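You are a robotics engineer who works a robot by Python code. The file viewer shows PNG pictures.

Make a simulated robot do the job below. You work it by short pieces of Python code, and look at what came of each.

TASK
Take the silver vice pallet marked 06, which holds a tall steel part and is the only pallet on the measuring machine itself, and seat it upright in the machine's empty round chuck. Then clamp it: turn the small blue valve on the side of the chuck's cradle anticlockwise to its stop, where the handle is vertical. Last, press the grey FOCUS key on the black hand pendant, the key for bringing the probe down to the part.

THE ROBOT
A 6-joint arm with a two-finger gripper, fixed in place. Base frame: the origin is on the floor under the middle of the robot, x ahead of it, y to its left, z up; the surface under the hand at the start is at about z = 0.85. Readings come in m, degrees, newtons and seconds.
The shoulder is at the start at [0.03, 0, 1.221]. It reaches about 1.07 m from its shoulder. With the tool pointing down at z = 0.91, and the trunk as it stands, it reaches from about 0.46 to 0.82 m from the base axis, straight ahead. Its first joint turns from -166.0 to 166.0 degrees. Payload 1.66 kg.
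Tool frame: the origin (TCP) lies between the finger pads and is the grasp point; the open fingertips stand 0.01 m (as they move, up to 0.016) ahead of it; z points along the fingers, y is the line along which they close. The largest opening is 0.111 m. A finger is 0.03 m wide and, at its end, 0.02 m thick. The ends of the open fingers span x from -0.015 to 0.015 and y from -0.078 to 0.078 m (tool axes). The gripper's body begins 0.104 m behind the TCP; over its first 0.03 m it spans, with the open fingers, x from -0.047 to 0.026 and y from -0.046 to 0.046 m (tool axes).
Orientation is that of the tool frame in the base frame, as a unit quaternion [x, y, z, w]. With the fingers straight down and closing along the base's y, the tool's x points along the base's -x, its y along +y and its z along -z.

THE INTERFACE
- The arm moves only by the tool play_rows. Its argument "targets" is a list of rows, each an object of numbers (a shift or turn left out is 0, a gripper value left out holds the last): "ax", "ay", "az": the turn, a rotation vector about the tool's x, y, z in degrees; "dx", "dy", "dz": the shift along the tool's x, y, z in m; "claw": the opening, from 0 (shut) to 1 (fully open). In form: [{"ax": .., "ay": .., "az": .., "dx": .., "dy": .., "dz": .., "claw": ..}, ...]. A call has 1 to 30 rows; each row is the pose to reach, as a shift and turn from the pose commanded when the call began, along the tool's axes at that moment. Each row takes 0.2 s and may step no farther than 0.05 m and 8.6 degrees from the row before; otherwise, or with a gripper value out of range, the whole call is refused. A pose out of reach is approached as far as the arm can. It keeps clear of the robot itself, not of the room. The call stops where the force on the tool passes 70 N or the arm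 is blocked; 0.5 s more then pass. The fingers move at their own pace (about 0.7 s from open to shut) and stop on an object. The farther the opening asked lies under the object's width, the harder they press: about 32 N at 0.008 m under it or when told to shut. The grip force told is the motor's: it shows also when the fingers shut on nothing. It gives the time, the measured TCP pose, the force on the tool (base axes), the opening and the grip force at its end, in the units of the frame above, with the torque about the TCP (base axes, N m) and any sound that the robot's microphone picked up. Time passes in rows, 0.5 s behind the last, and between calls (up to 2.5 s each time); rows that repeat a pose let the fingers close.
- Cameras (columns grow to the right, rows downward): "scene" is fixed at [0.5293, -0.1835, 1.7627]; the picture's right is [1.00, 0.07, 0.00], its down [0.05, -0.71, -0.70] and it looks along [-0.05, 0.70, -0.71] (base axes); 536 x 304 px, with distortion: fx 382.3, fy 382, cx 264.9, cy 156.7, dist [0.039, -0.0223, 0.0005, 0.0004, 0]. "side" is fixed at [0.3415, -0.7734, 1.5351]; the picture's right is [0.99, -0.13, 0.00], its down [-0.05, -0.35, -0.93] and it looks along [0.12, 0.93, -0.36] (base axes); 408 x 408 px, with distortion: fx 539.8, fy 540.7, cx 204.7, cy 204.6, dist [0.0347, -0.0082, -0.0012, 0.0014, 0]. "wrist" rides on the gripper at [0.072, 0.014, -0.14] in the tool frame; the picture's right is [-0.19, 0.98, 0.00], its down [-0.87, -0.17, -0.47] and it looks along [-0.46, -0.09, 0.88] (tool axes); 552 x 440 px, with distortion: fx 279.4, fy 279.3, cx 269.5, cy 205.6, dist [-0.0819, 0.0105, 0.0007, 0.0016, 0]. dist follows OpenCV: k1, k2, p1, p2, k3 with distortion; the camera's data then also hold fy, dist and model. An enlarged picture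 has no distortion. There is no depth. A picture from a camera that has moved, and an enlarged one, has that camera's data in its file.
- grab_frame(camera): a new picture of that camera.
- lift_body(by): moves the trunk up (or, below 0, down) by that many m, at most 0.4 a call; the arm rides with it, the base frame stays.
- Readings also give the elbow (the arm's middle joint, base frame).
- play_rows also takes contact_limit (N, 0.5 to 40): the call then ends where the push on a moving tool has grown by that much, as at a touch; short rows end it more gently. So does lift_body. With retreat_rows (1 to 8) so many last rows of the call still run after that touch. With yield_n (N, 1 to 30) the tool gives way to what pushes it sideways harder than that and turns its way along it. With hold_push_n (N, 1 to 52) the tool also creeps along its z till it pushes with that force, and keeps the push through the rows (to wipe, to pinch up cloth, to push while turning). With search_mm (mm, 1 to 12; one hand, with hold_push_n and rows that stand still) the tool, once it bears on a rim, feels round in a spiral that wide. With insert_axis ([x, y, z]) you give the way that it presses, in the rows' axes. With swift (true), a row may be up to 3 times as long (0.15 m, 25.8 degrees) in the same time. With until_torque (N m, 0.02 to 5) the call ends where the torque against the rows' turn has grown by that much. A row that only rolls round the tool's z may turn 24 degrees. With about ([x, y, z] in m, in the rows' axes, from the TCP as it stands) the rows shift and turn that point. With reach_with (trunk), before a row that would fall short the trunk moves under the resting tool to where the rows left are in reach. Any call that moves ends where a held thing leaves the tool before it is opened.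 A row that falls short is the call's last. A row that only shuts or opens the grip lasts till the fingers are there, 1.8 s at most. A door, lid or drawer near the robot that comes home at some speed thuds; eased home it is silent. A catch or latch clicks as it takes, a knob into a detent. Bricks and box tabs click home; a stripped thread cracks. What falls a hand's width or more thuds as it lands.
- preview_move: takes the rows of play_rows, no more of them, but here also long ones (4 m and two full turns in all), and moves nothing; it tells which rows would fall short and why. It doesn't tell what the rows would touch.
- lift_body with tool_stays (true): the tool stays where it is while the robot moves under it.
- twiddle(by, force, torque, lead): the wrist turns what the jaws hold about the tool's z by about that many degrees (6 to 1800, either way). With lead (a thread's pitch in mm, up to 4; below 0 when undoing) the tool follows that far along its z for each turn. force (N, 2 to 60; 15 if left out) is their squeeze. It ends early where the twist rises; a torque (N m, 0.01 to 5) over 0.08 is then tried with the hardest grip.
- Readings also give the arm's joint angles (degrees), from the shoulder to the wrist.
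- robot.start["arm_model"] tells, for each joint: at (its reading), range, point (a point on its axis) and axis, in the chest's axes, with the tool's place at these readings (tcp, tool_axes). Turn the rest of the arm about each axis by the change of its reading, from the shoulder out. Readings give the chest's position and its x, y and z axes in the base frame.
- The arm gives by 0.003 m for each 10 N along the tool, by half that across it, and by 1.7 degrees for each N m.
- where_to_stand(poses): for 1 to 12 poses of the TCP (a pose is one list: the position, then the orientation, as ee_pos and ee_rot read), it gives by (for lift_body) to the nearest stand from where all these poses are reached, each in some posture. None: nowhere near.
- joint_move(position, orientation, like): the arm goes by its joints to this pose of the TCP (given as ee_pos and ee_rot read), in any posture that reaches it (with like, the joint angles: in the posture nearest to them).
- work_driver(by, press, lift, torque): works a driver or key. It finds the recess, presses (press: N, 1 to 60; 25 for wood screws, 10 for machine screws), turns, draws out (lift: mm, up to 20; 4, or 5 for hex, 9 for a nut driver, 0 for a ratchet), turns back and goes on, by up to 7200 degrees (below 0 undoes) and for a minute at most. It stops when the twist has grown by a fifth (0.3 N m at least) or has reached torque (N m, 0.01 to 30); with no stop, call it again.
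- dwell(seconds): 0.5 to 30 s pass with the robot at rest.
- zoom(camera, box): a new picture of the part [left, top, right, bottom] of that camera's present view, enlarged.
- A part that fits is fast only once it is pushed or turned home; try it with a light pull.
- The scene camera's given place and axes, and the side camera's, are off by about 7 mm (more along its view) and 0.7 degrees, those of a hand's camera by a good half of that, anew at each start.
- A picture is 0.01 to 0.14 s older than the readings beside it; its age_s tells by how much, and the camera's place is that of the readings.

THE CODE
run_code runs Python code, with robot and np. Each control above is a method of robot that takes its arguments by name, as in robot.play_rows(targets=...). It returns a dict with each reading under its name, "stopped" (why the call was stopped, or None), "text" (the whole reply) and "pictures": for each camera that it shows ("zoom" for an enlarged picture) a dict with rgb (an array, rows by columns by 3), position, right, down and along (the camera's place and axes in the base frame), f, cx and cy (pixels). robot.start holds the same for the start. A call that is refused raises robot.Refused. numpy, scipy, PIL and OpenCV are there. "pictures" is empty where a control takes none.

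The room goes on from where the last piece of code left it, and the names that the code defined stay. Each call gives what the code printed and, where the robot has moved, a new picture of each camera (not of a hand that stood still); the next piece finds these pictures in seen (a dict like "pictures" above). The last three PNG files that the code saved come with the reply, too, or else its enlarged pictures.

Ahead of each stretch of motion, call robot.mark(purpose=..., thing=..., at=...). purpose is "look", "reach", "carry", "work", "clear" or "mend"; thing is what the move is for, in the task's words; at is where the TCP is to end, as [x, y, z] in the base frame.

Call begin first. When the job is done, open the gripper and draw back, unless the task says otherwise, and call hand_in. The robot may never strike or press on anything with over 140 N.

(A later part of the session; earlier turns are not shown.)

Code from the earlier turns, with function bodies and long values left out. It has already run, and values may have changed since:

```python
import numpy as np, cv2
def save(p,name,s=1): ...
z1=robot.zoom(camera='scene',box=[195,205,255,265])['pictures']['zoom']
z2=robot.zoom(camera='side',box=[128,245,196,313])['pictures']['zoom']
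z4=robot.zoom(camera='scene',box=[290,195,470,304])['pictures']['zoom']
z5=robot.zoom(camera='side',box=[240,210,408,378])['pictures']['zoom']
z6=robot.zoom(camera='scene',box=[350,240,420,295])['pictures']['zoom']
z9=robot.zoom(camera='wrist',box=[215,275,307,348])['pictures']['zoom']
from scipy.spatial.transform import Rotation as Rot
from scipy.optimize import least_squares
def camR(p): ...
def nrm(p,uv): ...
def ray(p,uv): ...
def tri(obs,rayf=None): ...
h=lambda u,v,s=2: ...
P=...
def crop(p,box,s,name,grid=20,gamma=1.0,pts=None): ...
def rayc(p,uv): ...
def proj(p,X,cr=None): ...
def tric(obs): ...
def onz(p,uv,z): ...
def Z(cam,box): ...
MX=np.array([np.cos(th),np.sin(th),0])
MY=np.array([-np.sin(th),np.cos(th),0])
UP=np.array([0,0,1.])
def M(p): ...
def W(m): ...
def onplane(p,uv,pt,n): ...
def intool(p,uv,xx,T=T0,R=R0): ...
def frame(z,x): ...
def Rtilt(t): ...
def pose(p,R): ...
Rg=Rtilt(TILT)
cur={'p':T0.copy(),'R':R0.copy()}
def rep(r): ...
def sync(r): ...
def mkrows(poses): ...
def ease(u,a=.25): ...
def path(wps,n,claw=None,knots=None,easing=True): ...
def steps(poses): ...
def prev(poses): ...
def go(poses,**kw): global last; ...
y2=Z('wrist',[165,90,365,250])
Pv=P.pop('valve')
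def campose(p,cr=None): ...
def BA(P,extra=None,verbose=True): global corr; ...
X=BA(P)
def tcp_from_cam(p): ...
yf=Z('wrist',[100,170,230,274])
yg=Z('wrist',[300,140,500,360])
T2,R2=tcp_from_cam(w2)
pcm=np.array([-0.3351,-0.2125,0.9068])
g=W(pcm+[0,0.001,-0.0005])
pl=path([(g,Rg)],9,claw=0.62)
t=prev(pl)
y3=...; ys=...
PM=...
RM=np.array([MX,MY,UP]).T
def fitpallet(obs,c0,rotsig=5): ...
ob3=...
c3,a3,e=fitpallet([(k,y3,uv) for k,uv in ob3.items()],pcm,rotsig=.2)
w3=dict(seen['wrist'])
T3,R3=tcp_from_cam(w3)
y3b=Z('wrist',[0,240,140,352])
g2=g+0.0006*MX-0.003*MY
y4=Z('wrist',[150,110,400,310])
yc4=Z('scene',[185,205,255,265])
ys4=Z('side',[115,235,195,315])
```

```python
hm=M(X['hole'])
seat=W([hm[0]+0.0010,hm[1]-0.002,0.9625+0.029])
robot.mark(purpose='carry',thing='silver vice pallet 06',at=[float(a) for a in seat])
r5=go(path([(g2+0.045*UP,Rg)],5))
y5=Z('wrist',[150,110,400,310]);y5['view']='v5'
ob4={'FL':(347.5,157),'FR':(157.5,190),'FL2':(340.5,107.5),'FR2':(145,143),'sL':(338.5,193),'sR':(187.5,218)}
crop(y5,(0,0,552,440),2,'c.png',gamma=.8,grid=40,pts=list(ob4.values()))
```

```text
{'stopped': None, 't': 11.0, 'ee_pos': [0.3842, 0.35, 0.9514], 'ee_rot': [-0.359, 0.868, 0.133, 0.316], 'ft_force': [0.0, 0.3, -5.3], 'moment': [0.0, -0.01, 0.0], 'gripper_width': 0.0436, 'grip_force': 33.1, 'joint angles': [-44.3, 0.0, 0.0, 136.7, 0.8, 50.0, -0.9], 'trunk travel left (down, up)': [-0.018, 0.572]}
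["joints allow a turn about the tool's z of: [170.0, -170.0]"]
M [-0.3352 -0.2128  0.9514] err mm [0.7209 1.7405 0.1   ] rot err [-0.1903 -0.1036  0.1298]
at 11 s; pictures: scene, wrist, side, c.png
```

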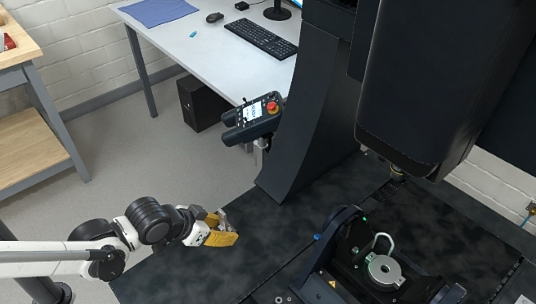

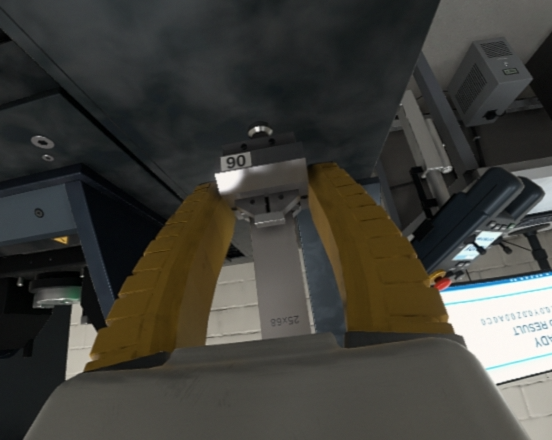

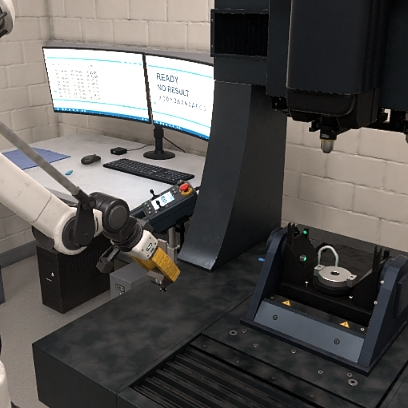

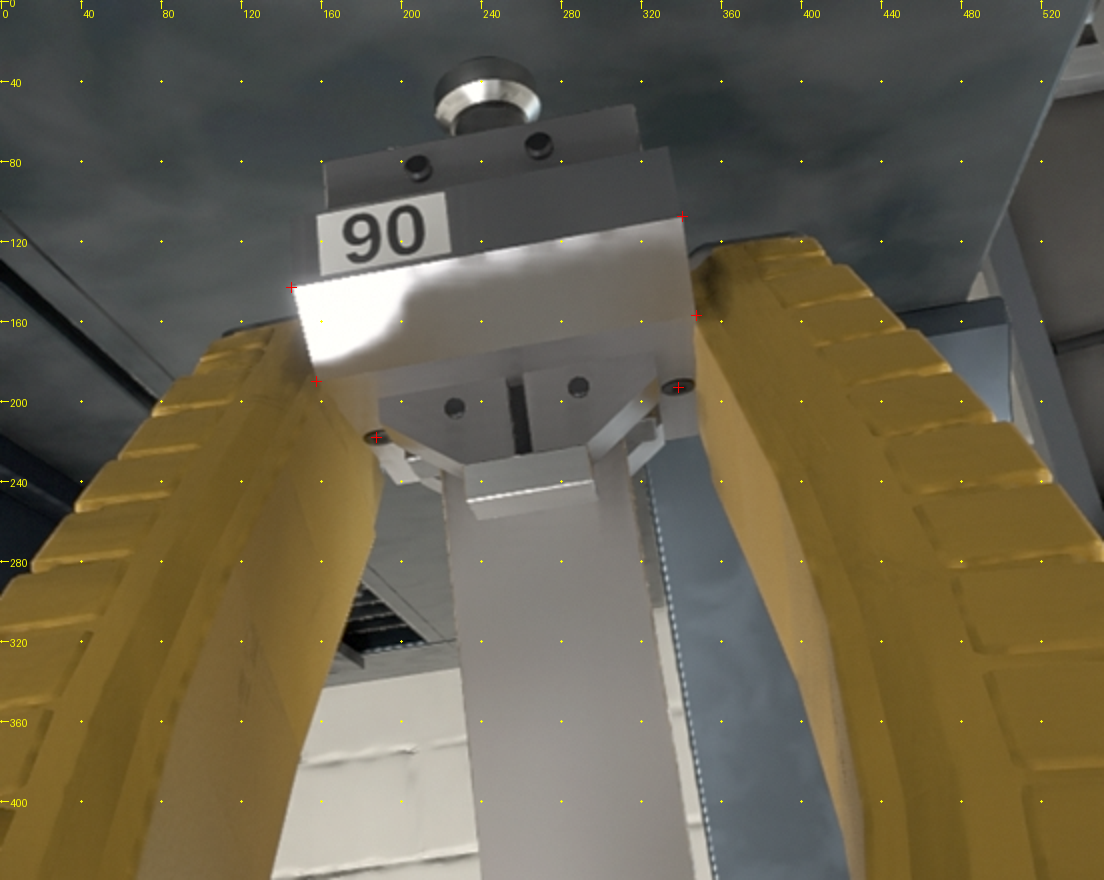

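```python
hov=W([hm[0]+0.0010,hm[1]-0.002,1.030])
pl=path([(W([-0.25,-0.212,1.01]),Rg),(W([-0.10,-0.185,1.04]),Rg),(W([-0.015,-0.095,1.042]),Rg),(hov,Rg)],22)
t=prev(pl+[(seat,Rg)])
if 'every row' in t:
    robot.mark(purpose='carry',thing='silver vice pallet 06',at=[float(a) for a in seat])
    r6=go(pl)
    y6=Z('wrist',[160,60,360,220]);y6['view']='v6';yc6=Z('scene',[350,215,440,295]);ys6=Z('side',[295,205,380,290])
    crop(ys6,(0,0,408,408),2,'a.png',gamma=.8,grid=40);crop(yc6,(0,0,536,306),2,'b.png',gamma=.8,grid=40);crop(y6,(0,0,552,440),2,'c.png',gamma=.8,grid=40,pts=[proj(y6,X[k]) for k in ['hole','lug1','lug2']])
```

```text
steps (np.float64(0.03849999999999998), np.float64(3.0564464200528636e-15))
every row is in reach
{'stopped': None, 't': 15.8, 'ee_pos': [0.7681, 0.2646, 1.0301], 'ee_rot': [-0.361, 0.868, 0.132, 0.316], 'ft_force': [0.2, 0.0, -6.0], 'moment': [-0.05, 0.05, -0.03], 'gripper_width': 0.0436, 'grip_force': 33.5, 'joint angles': [-13.5, 34.7, 0.0, 108.0, 23.8, 56.8, -38.8], 'trunk travel left (down, up)': [-0.018, 0.572]}
["joints allow a turn about the tool's z of: [210.0, -130.0]"]
M [-0.0034 -0.0017  1.0301] err mm [1.3722 1.5845 0.1   ] rot err [-0.1632 -0.0323 -0.1053]
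at 16 s; pictures: scene, wrist, side, a.png, b.png, c.png
```

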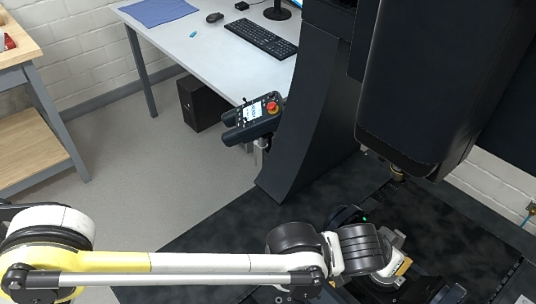

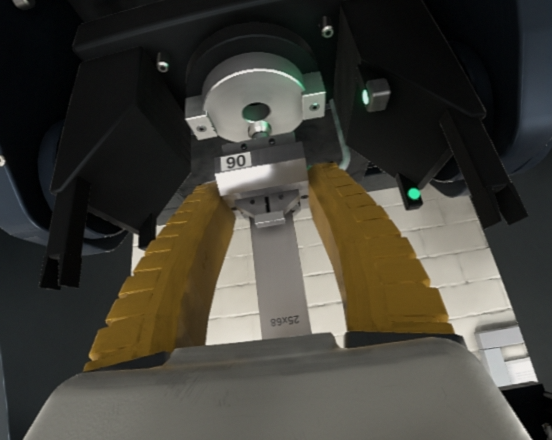

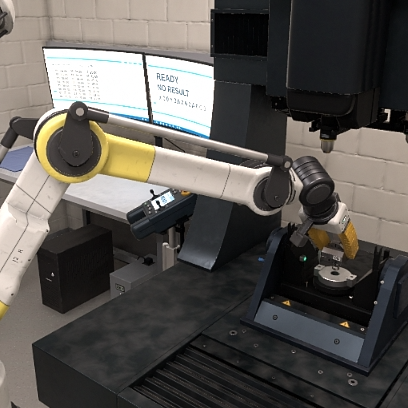

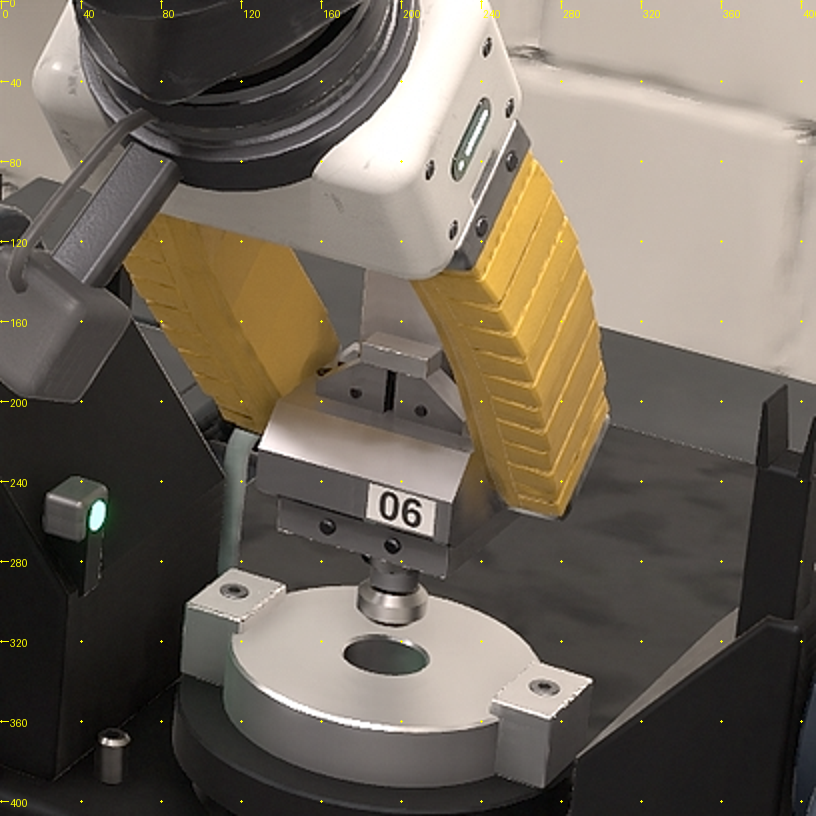

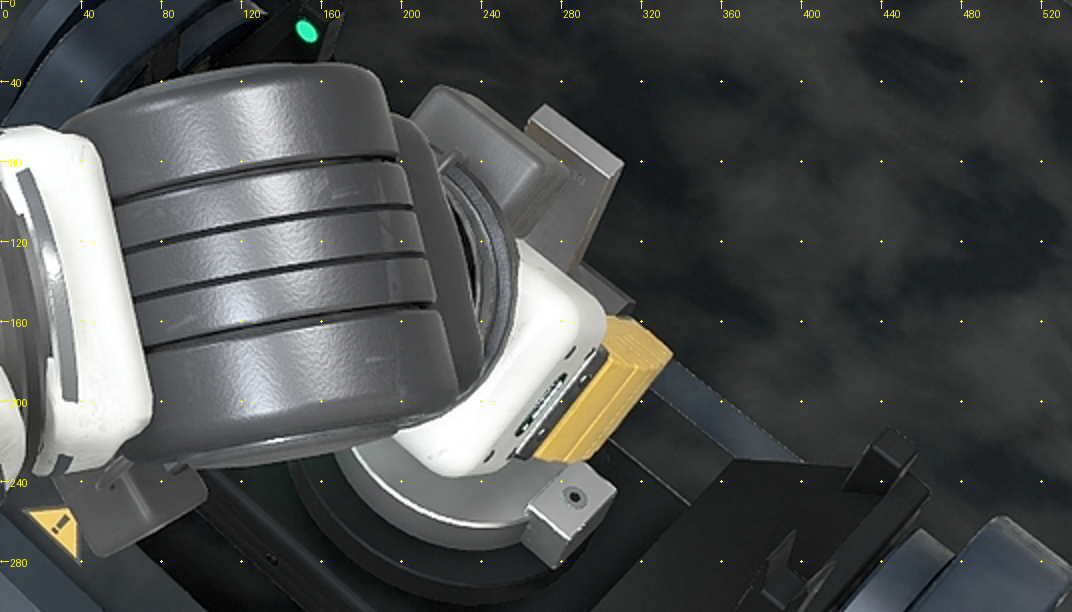

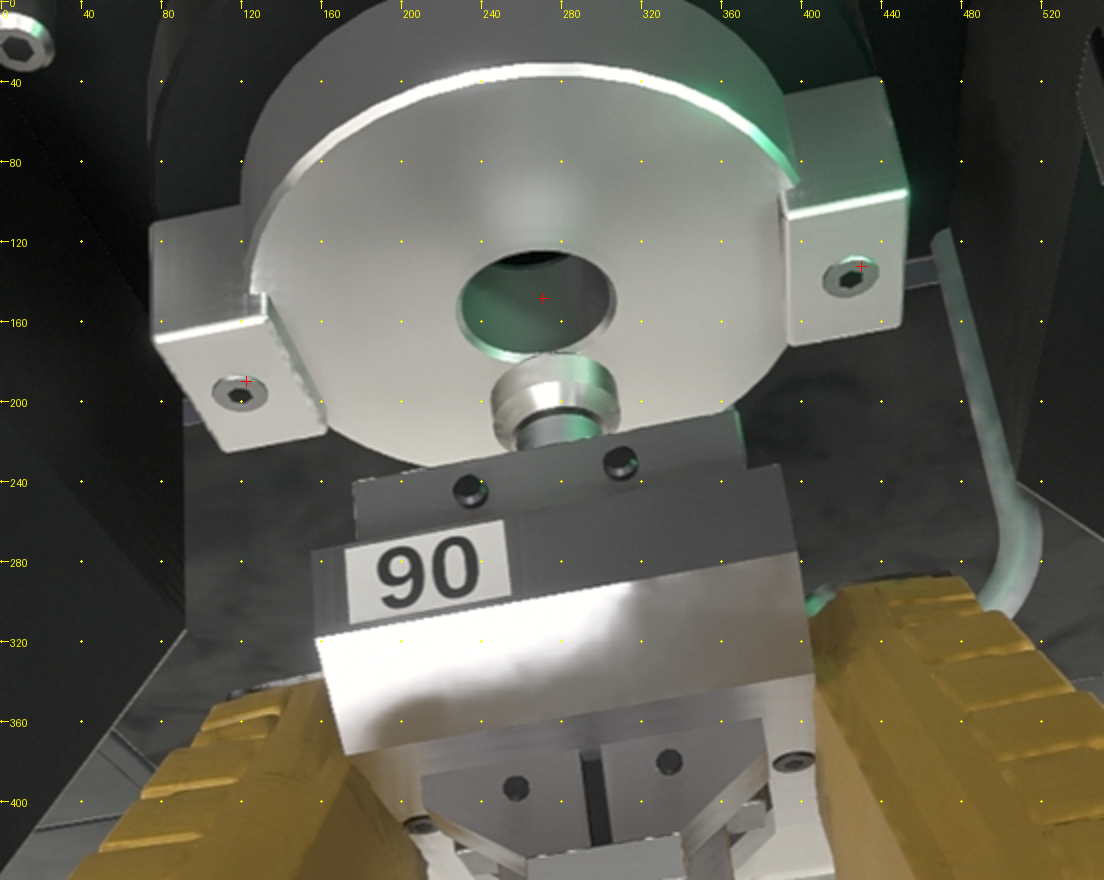

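```python
obs=[('FL',y6,(406.5,336)),('FR',y6,(172.5,377)),('FL2',y6,(398.5,275.5)),('FR2',y6,(157,319)),('sL',y6,(396.5,380)),('sR',y6,(210,411.5)),
('FL2',ys6,(128,223.5)),('FR2',ys6,(226,246.5)),('FL',ys6,(137.5,202)),('FR',ys6,(235,224.5)),
('B',yc6,(272,52)),('C',yc6,(311.5,80.5)),('D',yc6,(303.5,88.5)),('A',yc6,(263,59.5))]
c6,a6,e=fitpallet(obs,np.array([-0.004,-0.002,1.03]));print(c6,a6,e)
for nm,o in {'hole':[(y6,(267.5,151.5)),(ys6,(193,326.5)),(z6,h(538,320))],'lug1':[(y6,(425,138.5)),(ys6,(116.5,294.5)),(z6,h(386,180))],'lug2':[(y6,(119.5,196.5)),(ys6,(271.5,342)),(yc6,(287,248))]}.items():
    x,e=tric(o);print(nm,M(x),e)
    if nm=='hole':H=M(x)
R6=RM@Rot.from_rotvec(np.radians(a6)).as_matrix()
stud=M(W(c6)+R6@np.array([0,0,-.055]));print('stud',stud,'off',stud-H)
ring=lambda c,r:[W(c+[r*np.cos(a),r*np.sin(a),0]) for a in np.linspace(0,2*np.pi,16,endpoint=False)]
rp=ring(stud,.008)+ring(H,.0102)
crop(y6,(200,100,350,250),6,'a.png',grid=0,pts=[proj(y6,q) for q in rp]);crop(ys6,(150,265,240,355),9,'b.png',grid=0,pts=[proj(ys6,q) for q in rp])
```

```text
[-0.004   0.      1.0298] [ 0.4896 -1.0653 -0.6334] [ 2.8 -2.4 -1.6 -0.2  1.7 -3.4 -1.3 -1.1  1.2  0.7 -0.4  2.5  3.2 -2.   1.5  1.8  2.8 -4.2  1.5 -0.6  0.3 -1.   0.5  0.4  0.6 -0.2  1.4 -1.4  0.1
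 -0.2 -0.1]
hole [-0.0036 -0.0028  0.9639] [0.4, 0.3, 0.3]
lug1 [-0.0425 -0.0034  0.9689] [1.1, 0.8, 0.5]
lug2 [ 0.0349 -0.0033  0.9689] [0.6, 0.6, 0.3]
stud [-0.003   0.0005  0.9749] off [0.0006 0.0033 0.011 ]
at 16 s; pictures: a.png, b.png
```

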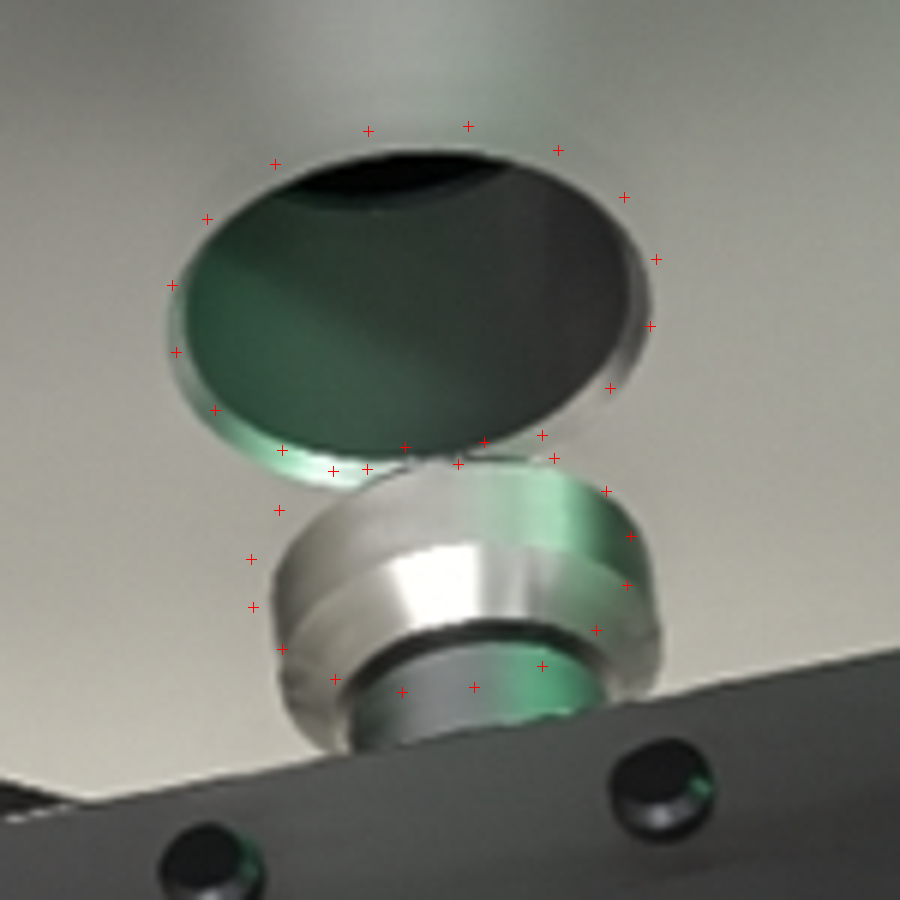

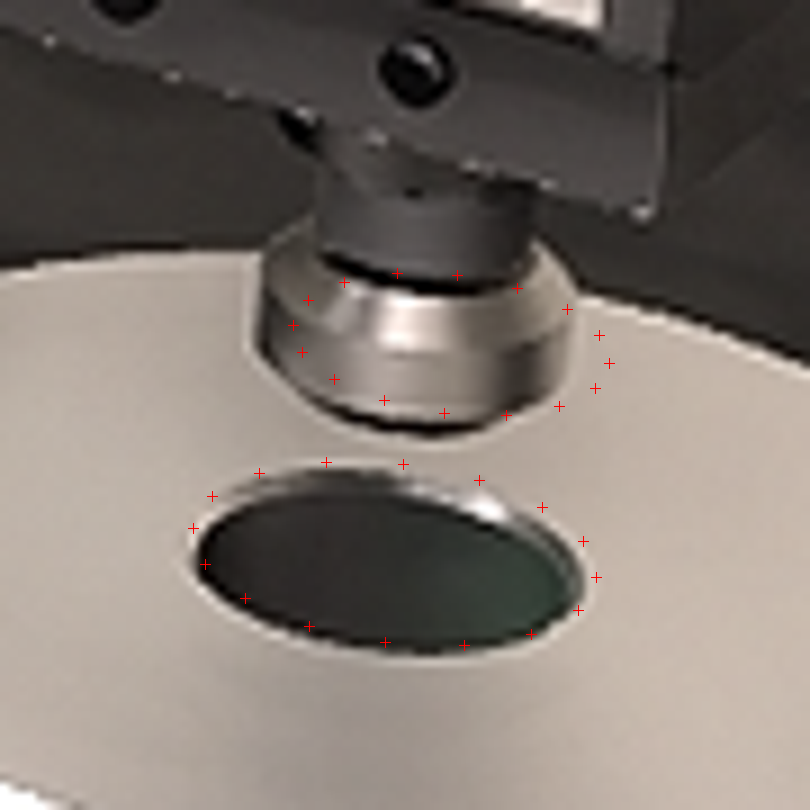

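```python
P['hole']+= [(y6,(267.8,152.7)),(ys6,(192.8,326.7))]
P['lug1']+= [(y6,(425,138.5)),(ys6,(116.5,294.5))]
P['lug2']+= [(y6,(119.5,196.5)),(ys6,(271.5,342))]
P['pin2']+= [(y6,(8,24))]
for k,uv in ob3.items(): P[k].append((y3,uv))
P['scr1'].append((y3b,(134.5,69)))
P['stud6']=[(y6,(276.3,197)),(ys6,(195.5,303.8))]
P['FL2_6']=[(y6,(398.5,275.5)),(ys6,(128,223.5))]
P['FR2_6']=[(y6,(157,319)),(ys6,(226,246.5))]
X=BA(P,verbose=False)
for k in ['hole','lug1','lug2','stud6','FL2_6','FR2_6','FL2','FR2','focus']: print(k,M(X[k]),[round(float(np.linalg.norm(proj(p,X[k])-uv)),1) for p,uv in P[k]])
print('off',M(X['stud6'])-M(X['hole']))
print(fitpallet(obs,c6,rotsig=1))
print(fitpallet(obs[:6],c6,rotsig=.3))
print('cmd',M(cur['p']))
```

```text
scene [ 3.5885 -0.4404 -3.3728] [-0.1379 -0.3817  0.1031] sd [1.92   1.6476 2.5586]
side [-2.4986  0.587  -2.9255] [ 0.2219 -0.0601 -0.1962] sd [1.9451 2.1012 2.7057]
wrist [ 0.1798 -1.5294 -4.5981] [ 0.1461  0.0945 -0.4461] sd [1.4323 1.6771 1.3578]
v0 [ 0.1365 -0.194  -0.1594] [ 0.0445 -0.007   0.0038] sd [0.4293 0.4251 0.4422]
v1 [0.05   0.0398 0.1974] [-0.0046  0.0029 -0.0023] sd [0.4076 0.4073 0.4424]
v2 [-0.7718 -0.1163 -0.1126] [-0.0205 -0.0029 -0.0233] sd [0.4195 0.3577 0.3784]
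v3 [0.5022 0.4331 0.1723] [-0.0224  0.0248 -0.0082] sd [0.4125 0.3749 0.389 ]
v6 [-0.0145 -0.2039 -0.1584] [ 0.0157 -0.0102  0.0036] sd [0.4642 0.4729 0.4676]
hole [-0.0033 -0.0004  0.9614] [0.6, 0.4, 0.6, 1.2, 0.7]
lug1 [-0.0425 -0.001   0.9664] [0.2, 0.3, 0.1, 0.2]
lug2 [ 0.0358 -0.0006  0.9661] [0.3, 0.3, 0.7, 0.1, 0.9]
stud6 [-0.0039  0.0027  0.9725] [0.4, 0.8]
FL2_6 [-0.0279 -0.0267  1.0186] [0.6, 1.7]
FR2_6 [ 0.0195 -0.0265  1.019 ] [0.7, 2.6]
FL2 [-0.3595 -0.2408  0.8963] [0.1, 0.4, 0.5, 0.1, 0.0, 0.2]
FR2 [-0.312  -0.2406  0.8962] [0.8, 0.4, 0.2, 0.2, 0.3, 0.1]
focus [-0.6941  0.1185  0.9275] [0.2, 0.3, 0.1, 0.2]
off [-0.0006  0.0031  0.0111]
(array([-0.0043,  0.0016,  1.0277]), array([-0.1121, -0.5612,  0.0925]), array([ 0. , -0.9, -0.5, -0.2, -0.9, -0.9, -0. ,  0. , -0.2,  0.3,  1. ,  0.9,  0.9, -1.3, -0.9,  2.7,  0.5, -3.4, -0.8,  0.6, -0.4, -0.8, -0.3,
        0.5,  0.1, -0.2,  0.9, -1.2, -0.1, -0.6,  0.1]))
(array([-0.0043,  0.0016,  1.0277]), array([-0.2016, -0.2275,  0.0354]), array([ 0.2, -0. , -0.6, -0.7, -0.4, -0.1,  0.2, -0.5, -0.1,  0.9,  0.8,  0.4, -0.7, -0.8,  0.1]))
cmd [-0.0032 -0.0038  1.03  ]
at 16 s; pictures: none, as the robot has not moved
```

```python
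b=cur['p']+0.0007*MX-0.0025*MY
seat=b.copy();seat[2]=0.991
robot.mark(purpose='carry',thing='silver vice pallet 06',at=[float(a) for a in seat])
pl=[(b-0.0003*MX+0.001*MY-0.002*UP,Rg)]+[(b-d*UP,Rg) for d in (.005,.009,.013,.018,.023,.028,.032,.035,.037,.0385,.040,.0415,.043)]
r7=go(pl,contact_limit=9)
y7=Z('wrist',[160,80,360,240]);y7['view']='v7';yc7=Z('scene',[350,215,440,295]);ys7=Z('side',[295,220,380,305])
crop(ys7,(0,0,408,408),2,'a.png',gamma=.8,grid=40);crop(y7,(0,0,552,440),2,'c.png',gamma=.8,grid=40)
```

```text
{'stopped': "stopped in row 11: the force on the tool changed by as much as was asked; the commanded pose now lies on the row's line, as far along as the tool got", 't': 18.6, 'ee_pos': [0.7669, 0.2616, 0.9972], 'ee_rot': [-0.36, 0.868, 0.132, 0.317], 'ft_force': [0.5, 1.4, -2.5], 'moment': [0.05, 0.04, -0.05], 'gripper_width': 0.0436, 'grip_force': 33.1, 'joint angles': [-13.3, 36.3, 0.0, 113.0, 24.1, 56.8, -39.1], 'trunk travel left (down, up)': [-0.019, 0.571]}
["joints allow a turn about the tool's z of: [210.0, -130.0]", "stopped in row 11: the force on the tool changed by as much as was asked; the commanded pose now lies on the row's line, as far along as the tool got"]
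M [-0.0021 -0.0047  0.9972] err mm [ 1.445   0.8472 10.2   ] rot err [-0.0858 -0.1468 -0.0209]
at 19 s; pictures: scene, wrist, side, a.png, c.png
```

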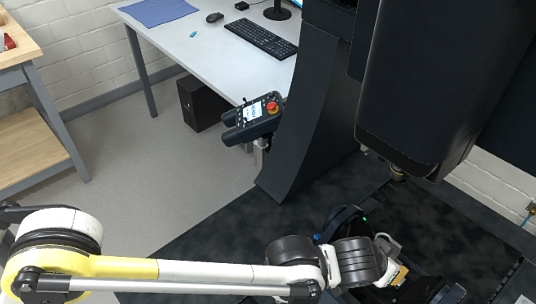

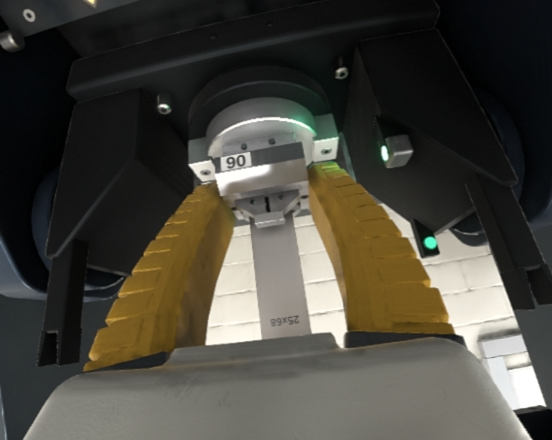

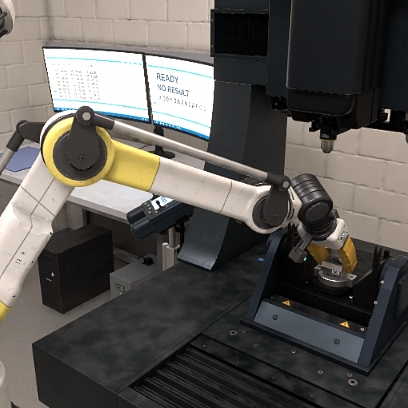

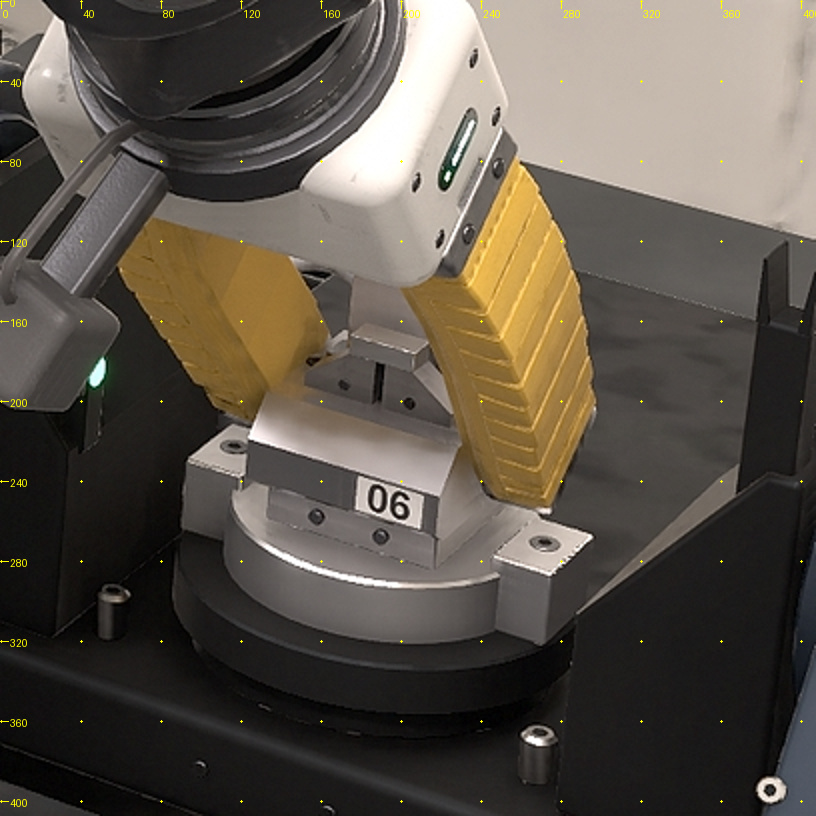

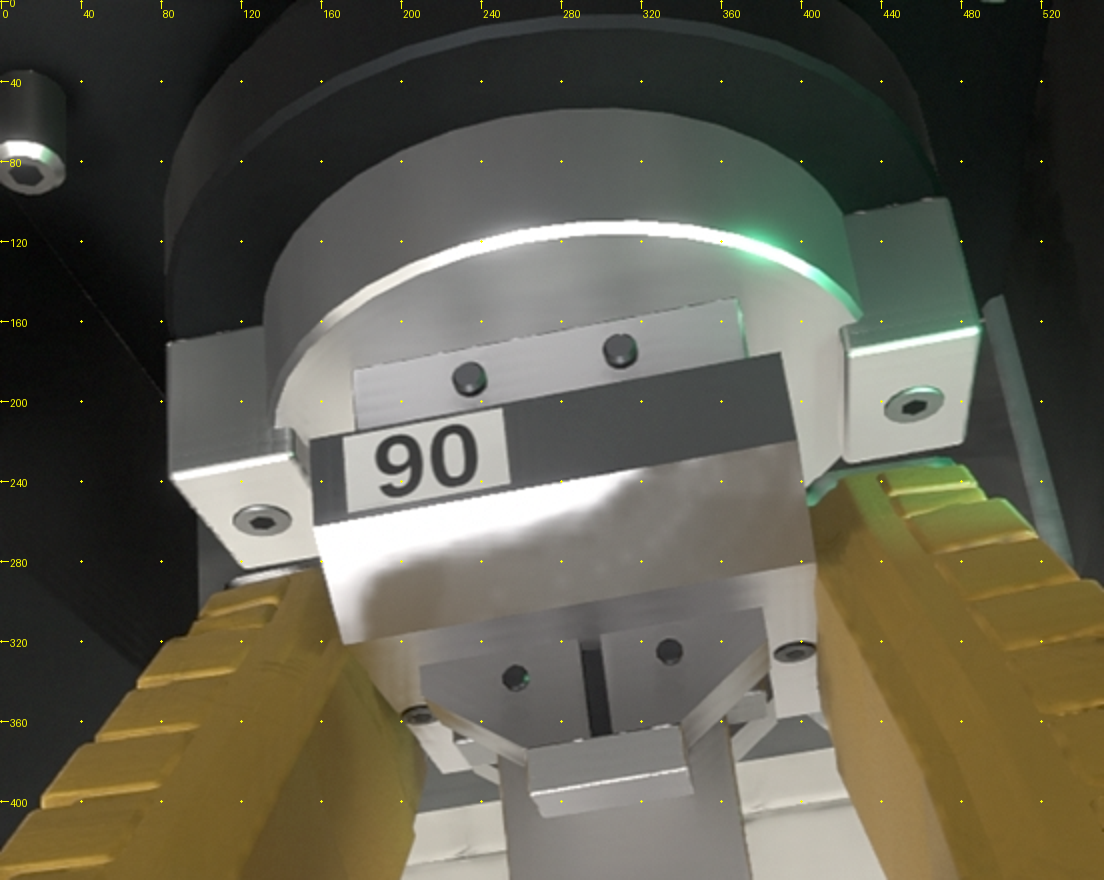

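```python
P['lug1']+= [(y7,(456.5,202))];P['lug2']+= [(y7,(131,260.3))];P['pin2']+=[(y7,(14,87))]
for k in ['stud6','FL2_6','FR2_6']: P.pop(k)
X=BA(P,verbose=False)
H=M(X['hole']);print(H)
obs7=[('FL',y7,(407,281)),('FR',y7,(171.5,321.5)),('FL2',y7,(398.5,219.5)),('FR2',y7,(156.5,263)),('sL',y7,(397,325)),('sR',y7,(209.5,356.5)),('BR',y7,(221,386.5)),
('FL2',ys7,(123.5,218.5)),('FR2',ys7,(219.5,242))]
c7,a7,e=fitpallet(obs7,c6-[0,0,.035],rotsig=1);print(c7,c7-H,a7,e)
# base plate corners from earlier views of the same pallet
for nm,o in {'plateFR':[(z2,(213.5,359.5)),(y2,(195.5,59.5)),(y3,(153.5,77.5)),(z1,(262.5,260))],'plateFL':[(z2,(135.5,327)),(y2,(335.5,31)),(y3,(313.5,47.5))]}.items():
    x,e=tric(o);print(nm,M(x)-(M(X['FL'])+M(X['BR']))/2,e)
ys7b=Z('side',[302,240,370,308]);y7b=Z('wrist',[215,115,307,188]);y7b['view']='v7'
crop(ys7b,(90,110,310,270),5,'a.png',grid=0);crop(y7b,(0,0,552,440),2,'b.png',grid=0);crop(ys,(190,300,330,390),7,'c.png',gamma=.6,grid=0)
```

```text
scene [ 3.3462 -0.4274 -2.5179] [-0.1414 -0.3674  0.137 ] sd [1.9063 1.6436 2.4706]
side [-3.0088  0.3915 -1.413 ] [ 0.2167 -0.037  -0.1619] sd [1.8983 2.0879 2.5669]
wrist [ 0.2393 -1.0917 -4.4606] [ 0.1576  0.0633 -0.4135] sd [1.4072 1.6374 1.3369]
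v0 [ 0.1622 -0.2298 -0.0696] [ 0.0518 -0.0027 -0.0019] sd [0.4307 0.4268 0.4354]
v1 [0.0534 0.0541 0.1471] [-0.0047  0.0025 -0.0026] sd [0.4075 0.4072 0.437 ]
v2 [-0.7519 -0.1479 -0.1532] [-0.0216 -0.0025 -0.0351] sd [0.4166 0.3579 0.3761]
v3 [0.5105 0.4405 0.0852] [-0.0258  0.0208 -0.0135] sd [0.4076 0.37   0.3834]
v6 [ 0.0961 -0.559  -0.4778] [ 0.0402 -0.0026  0.0195] sd [0.3836 0.4449 0.4605]
v7 [-0.1533  0.3747  0.3867] [-0.0244 -0.0104  0.0078] sd [0.382  0.4159 0.4427]
[-0.0035 -0.0009  0.9616]
[-0.0032 -0.002   0.9946] [ 0.0003 -0.0011  0.033 ] [-0.2124 -0.4627 -0.1637] [ 0.1 -0.5  0.1  0.5 -0.3  0.4  0.1  1.1 -0.5  0.3  0.9  0.8 -0.2 -0.5 -0.8 -0.4 -1.4  4.9 -0.2 -0.5 -0.2]
plateFR [ 0.0208 -0.0212 -0.0312] [0.2, 0.3, 0.2, 0.1]
plateFL [-0.021  -0.0203 -0.0321] [0.5, 0.2, 0.3]
at 19 s; pictures: a.png, b.png, c.png
```

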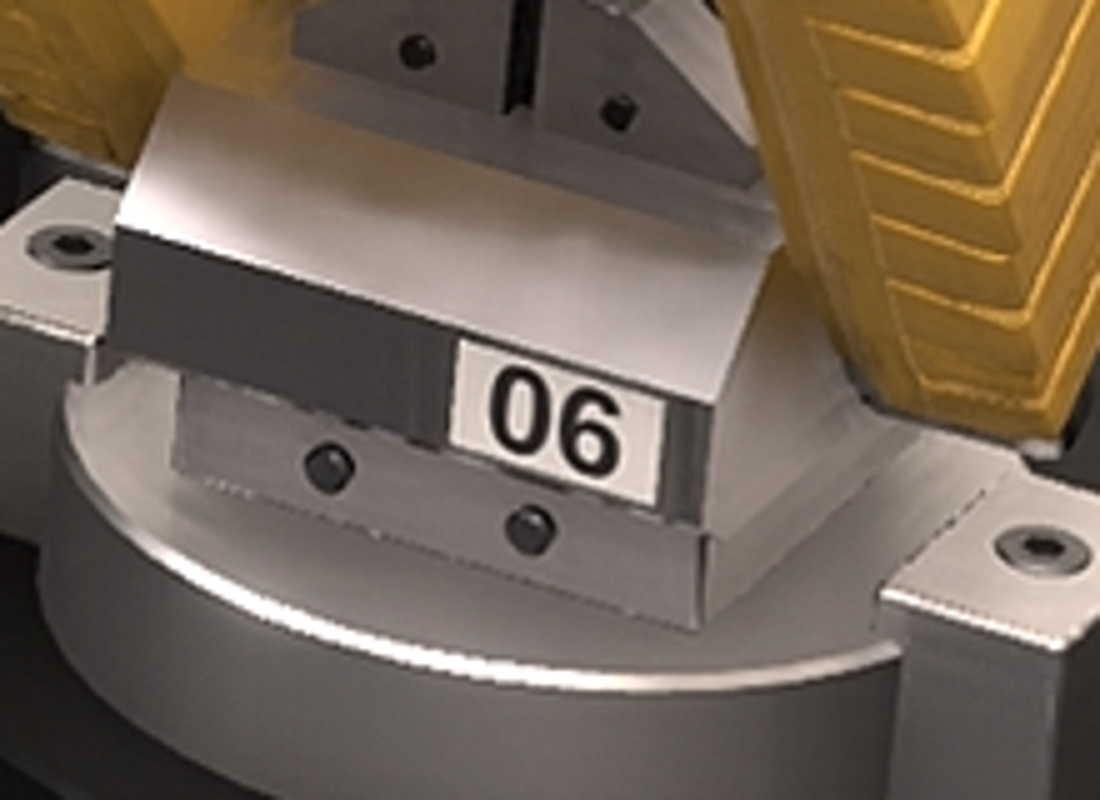

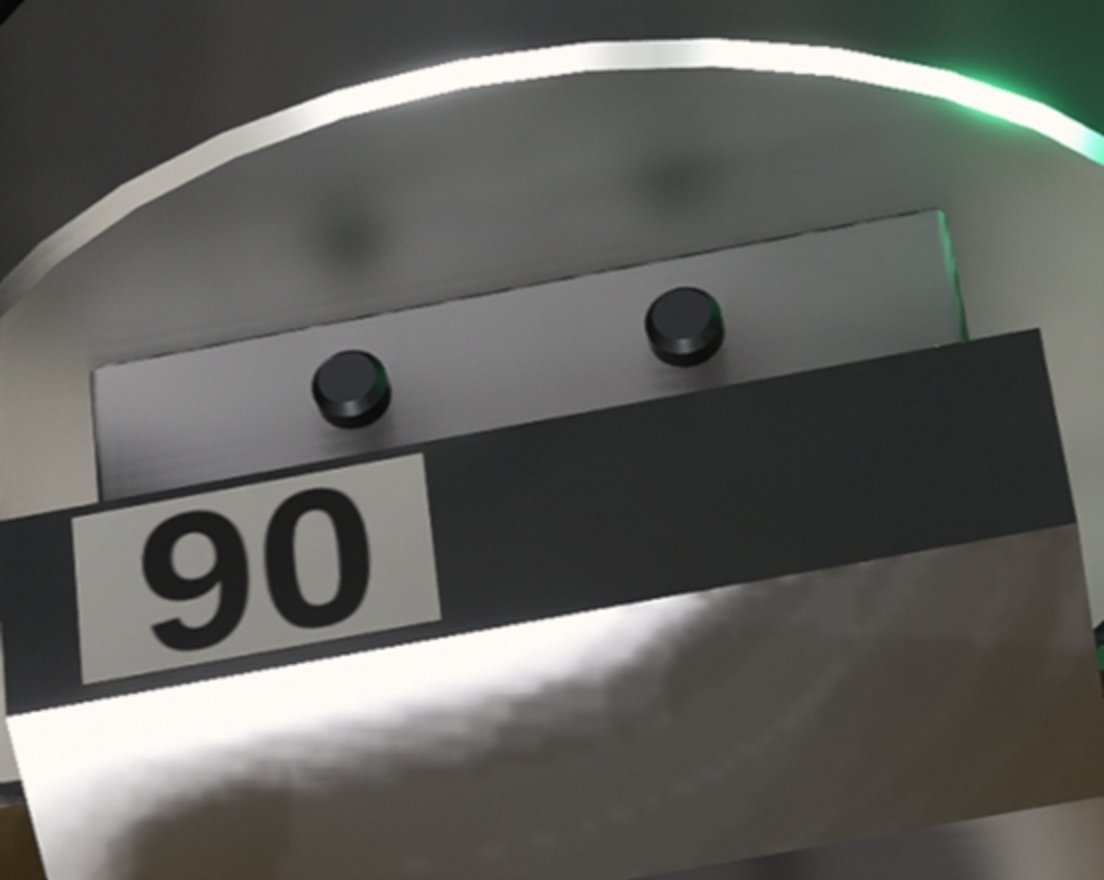

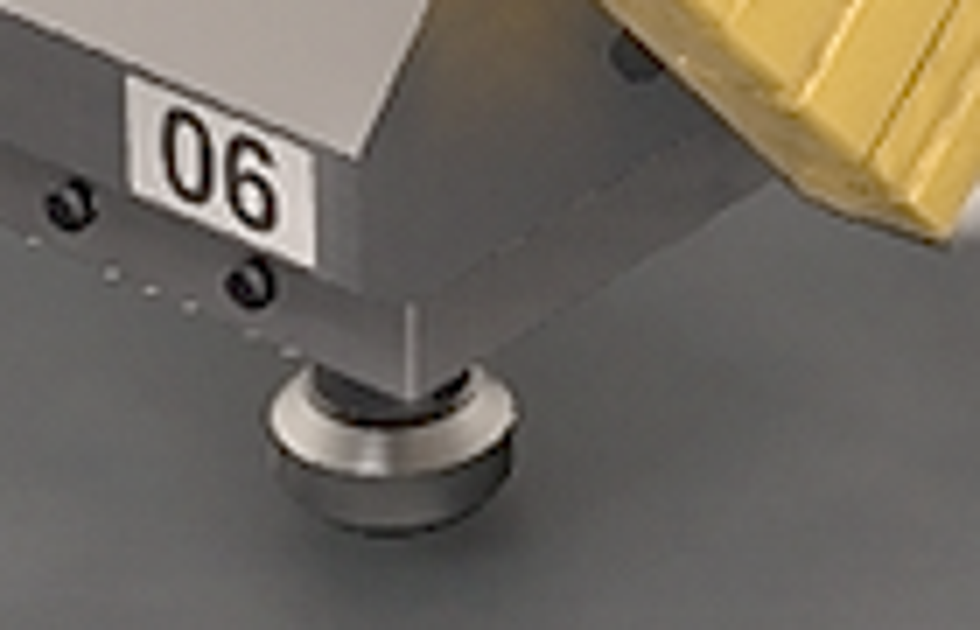

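```python
yv=Z('scene',[290,212,342,263]);yvs=Z('side',[228,226,296,294])
x,e=tric(Pv);print(M(x),e)
crop(yv,(225,115,315,190),10,'a.png',gamma=.6,grid=10);crop(yvs,(160,165,250,240),10,'b.png',gamma=.6,grid=10);crop(z9,(230,195,330,285),10,'c.png',gamma=.55,grid=10)
```

```text
[-0.1602 -0.0603  0.9711] [1.4, 1.3, 0.3]
at 19 s; pictures: a.png, b.png, c.png
```

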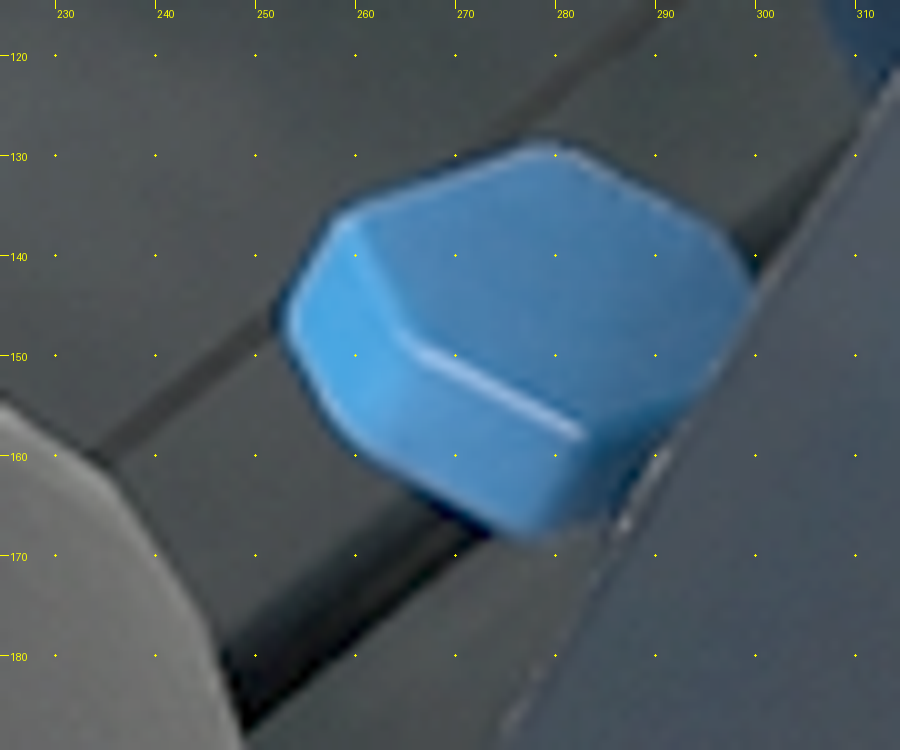

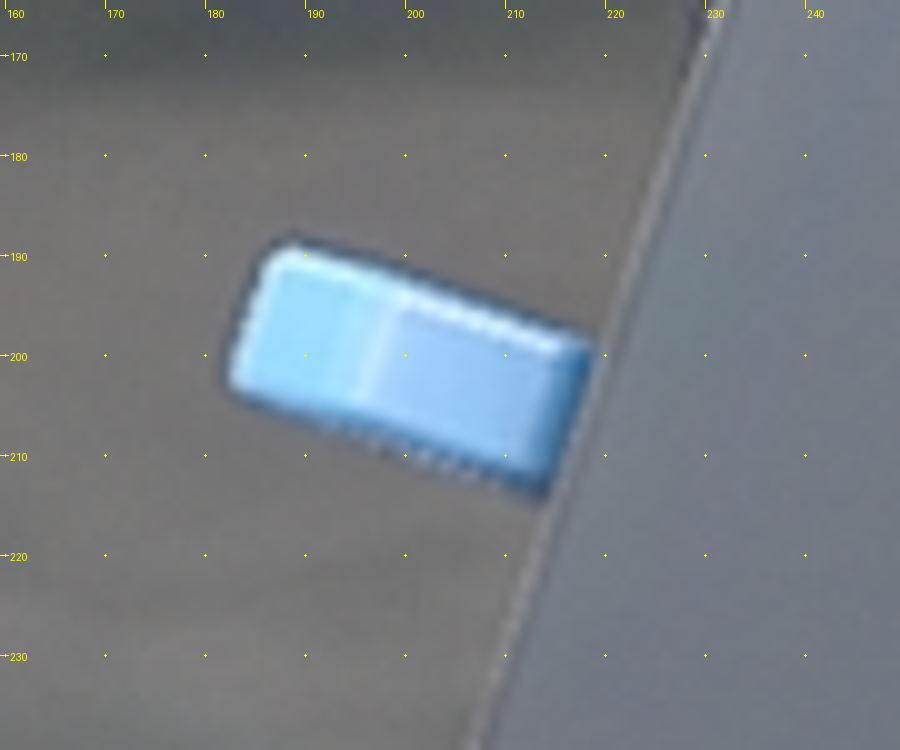

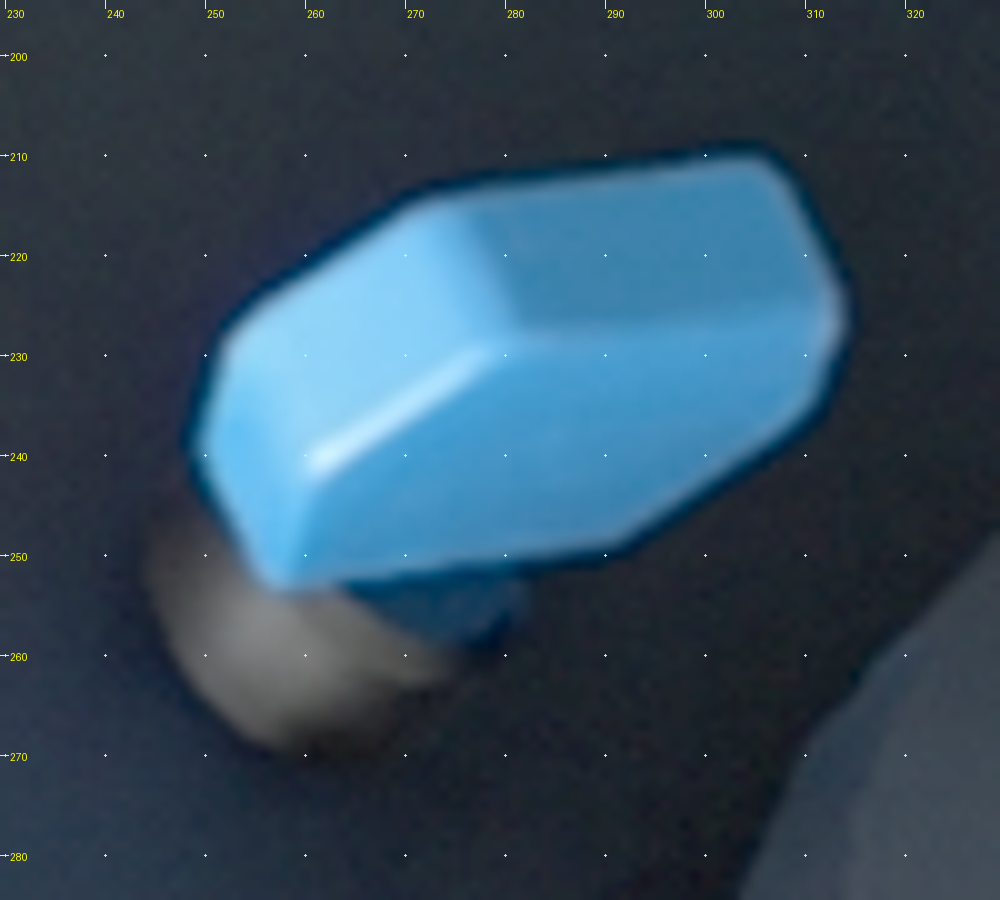

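```python
V={'V1':[(yv,(259,136)),(z9,(312.5,226)),(yvs,(187,189.5))],'V2':[(yv,(265,149)),(z9,(280,229)),(yvs,(199,194))],'V3':[(yv,(282.5,158)),(z9,(260.5,241)),(yvs,(216,199.5))],'V5':[(yv,(296,138)),(z9,(291,249))],'V6':[(yv,(279,129)),(z9,(310.5,235))],
'V1b':[(yv,(253,147)),(z9,(306,210)),(yvs,(182.5,203))],'V2b':[(yv,(259.5,159)),(z9,(273,214)),(yvs,(194,207.5))],'V3b':[(yv,(277,168)),(z9,(252,228)),(yvs,(211,213))]}
VV={}
for k,o in V.items():
    x,e=tric(o);VV[k]=M(x);print(k,M(x),e)
pts=np.array([VV[k] for k in ['V1','V2','V3','V5','V6']]);nv=np.linalg.svd(pts-pts.mean(0))[2][2];print('normal',nv)
for xx in (-0.15,-0.145,-0.14,-0.135): print(xx,M(onplane(z9,(260,255),W([xx,0,0]),MX)))
zz=Z('side',[235,215,325,335])
for nm,o in {'plate foot':[(z4,h(56,510)),(z5,h(29,527))],'plate foot in':[(z4,h(87,537)),(z5,h(66,541))]}.items():
    x,e=tric(o);print(nm,M(x),e)
for uv in [h(680,590),h(740,463),h(900,540),h(1030,710),h(725,750)]: print([M(onplane(z9,uv,W([xx,0,0]),MX)) for xx in (-.15,-.155)])
print(M(onplane(z9,h(600,620),W([-.14,0,0]),MX)))
```

```text
V1 [-0.1688 -0.0571  0.9711] [4.0, 3.5, 0.9]
V2 [-0.1613 -0.0627  0.9728] [2.0, 1.1, 1.7]
V3 [-0.153  -0.0632  0.9735] [0.4, 1.5, 1.4]
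V5 [-0.1557 -0.0525  0.9724] [0.9, 0.9]
V6 [-0.1642 -0.0519  0.9709] [0.8, 0.8]
V1b [-0.1689 -0.0599  0.9661] [4.1, 3.5, 1.0]
V2b [-0.1614 -0.0655  0.9682] [1.8, 1.0, 1.6]
V3b [-0.1528 -0.0664  0.9694] [0.6, 1.4, 1.0]
normal [-0.1204  0.1112  0.9865]
-0.15 [-0.15   -0.0618  0.9746]
-0.145 [-0.145  -0.0588  0.9697]
-0.14 [-0.14   -0.0557  0.9648]
-0.135 [-0.135  -0.0526  0.9599]
plate foot [-0.1415 -0.1491  0.8641] [0.8, 0.8]
plate foot in [-0.1235 -0.1467  0.8626] [0.1, 0.1]
[array([-0.15  , -0.0295,  0.9754]), array([-0.155 , -0.033 ,  0.9803])]
[array([-0.15  , -0.0163,  0.9426]), array([-0.155 , -0.02  ,  0.9479])]
[array([-0.15  ,  0.0193,  0.9424]), array([-0.155 ,  0.0151,  0.9477])]
[array([-0.15  ,  0.0461,  0.9659]), array([-0.155 ,  0.0416,  0.9709])]
[array([-0.15  , -0.0208,  1.0019]), array([-0.155 , -0.0244,  1.0065])]
[-0.14  -0.039  0.979]
at 19 s; pictures: 084_zoom.png
```

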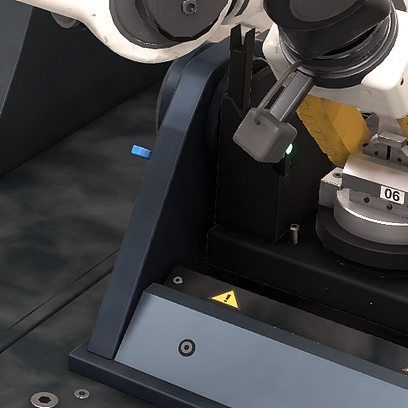

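```python
V={'V1':[(yv,(259,136)),(z9,(280,229)),(yvs,(187,189.5))],'V2':[(yv,(265,149)),(z9,(260.5,241)),(yvs,(199,194))],'V3':[(yv,(282.5,158)),(z9,(257,253)),(yvs,(216,199.5))],'V5':[(yv,(296,138)),(z9,(310.5,235))],'V6':[(yv,(279,129)),(z9,(312.5,226))],
'V1b':[(yv,(253,147)),(z9,(273,214)),(yvs,(182.5,203))],'V2b':[(yv,(259.5,159)),(z9,(252,228)),(yvs,(194,207.5))],'V3b':[(yv,(277,168)),(z9,(249.5,240)),(yvs,(211,213))]}
VV={}
for k,o in V.items():
    x,e=tric(o);VV[k]=M(x);print(k,M(x),e)
pts=np.array([VV[k] for k in ['V1','V2','V3','V5','V6']]);nv=np.linalg.svd(pts-pts.mean(0))[2][2];nv*=np.sign(nv[2]);print('normal',nv,np.degrees(np.arctan2(nv[1],nv[2])))
for k in ['V1','V2','V3']: d=VV[k]-VV[k+'b'];print(d,np.linalg.norm(d),np.degrees(np.arctan2(d[1],d[2])))
print('V4',M(onplane(z9,(291,249),W(pts.mean(0)),RM@nv)))
```

```text
V1 [-0.1651 -0.0639  0.9757] [0.1, 0.1, 0.1]
V2 [-0.1583 -0.067   0.9772] [0.4, 0.0, 0.4]
V3 [-0.1517 -0.0642  0.9758] [0.1, 0.2, 0.2]
V5 [-0.1586 -0.0476  0.9655] [0.1, 0.1]
V6 [-0.1651 -0.0512  0.9681] [0.1, 0.1]
V1b [-0.1651 -0.0668  0.971 ] [0.2, 0.1, 0.1]
V2b [-0.1581 -0.0702  0.9731] [0.4, 0.2, 0.4]
V3b [-0.1516 -0.0672  0.9716] [0.2, 0.4, 0.6]
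normal [0.0147 0.5205 0.8538] 31.367220144255803
[-0.0001  0.003   0.0047] 0.005552424457024574 32.193007570634016
[-0.0003  0.0032  0.0041] 0.005212829102428145 38.251423871869335
[-0.0002  0.003   0.0042] 0.00518929192168694 35.719038390716065
V4 [-0.1507 -0.0501  0.967 ]
at 19 s; pictures: none, as the robot has not moved
```

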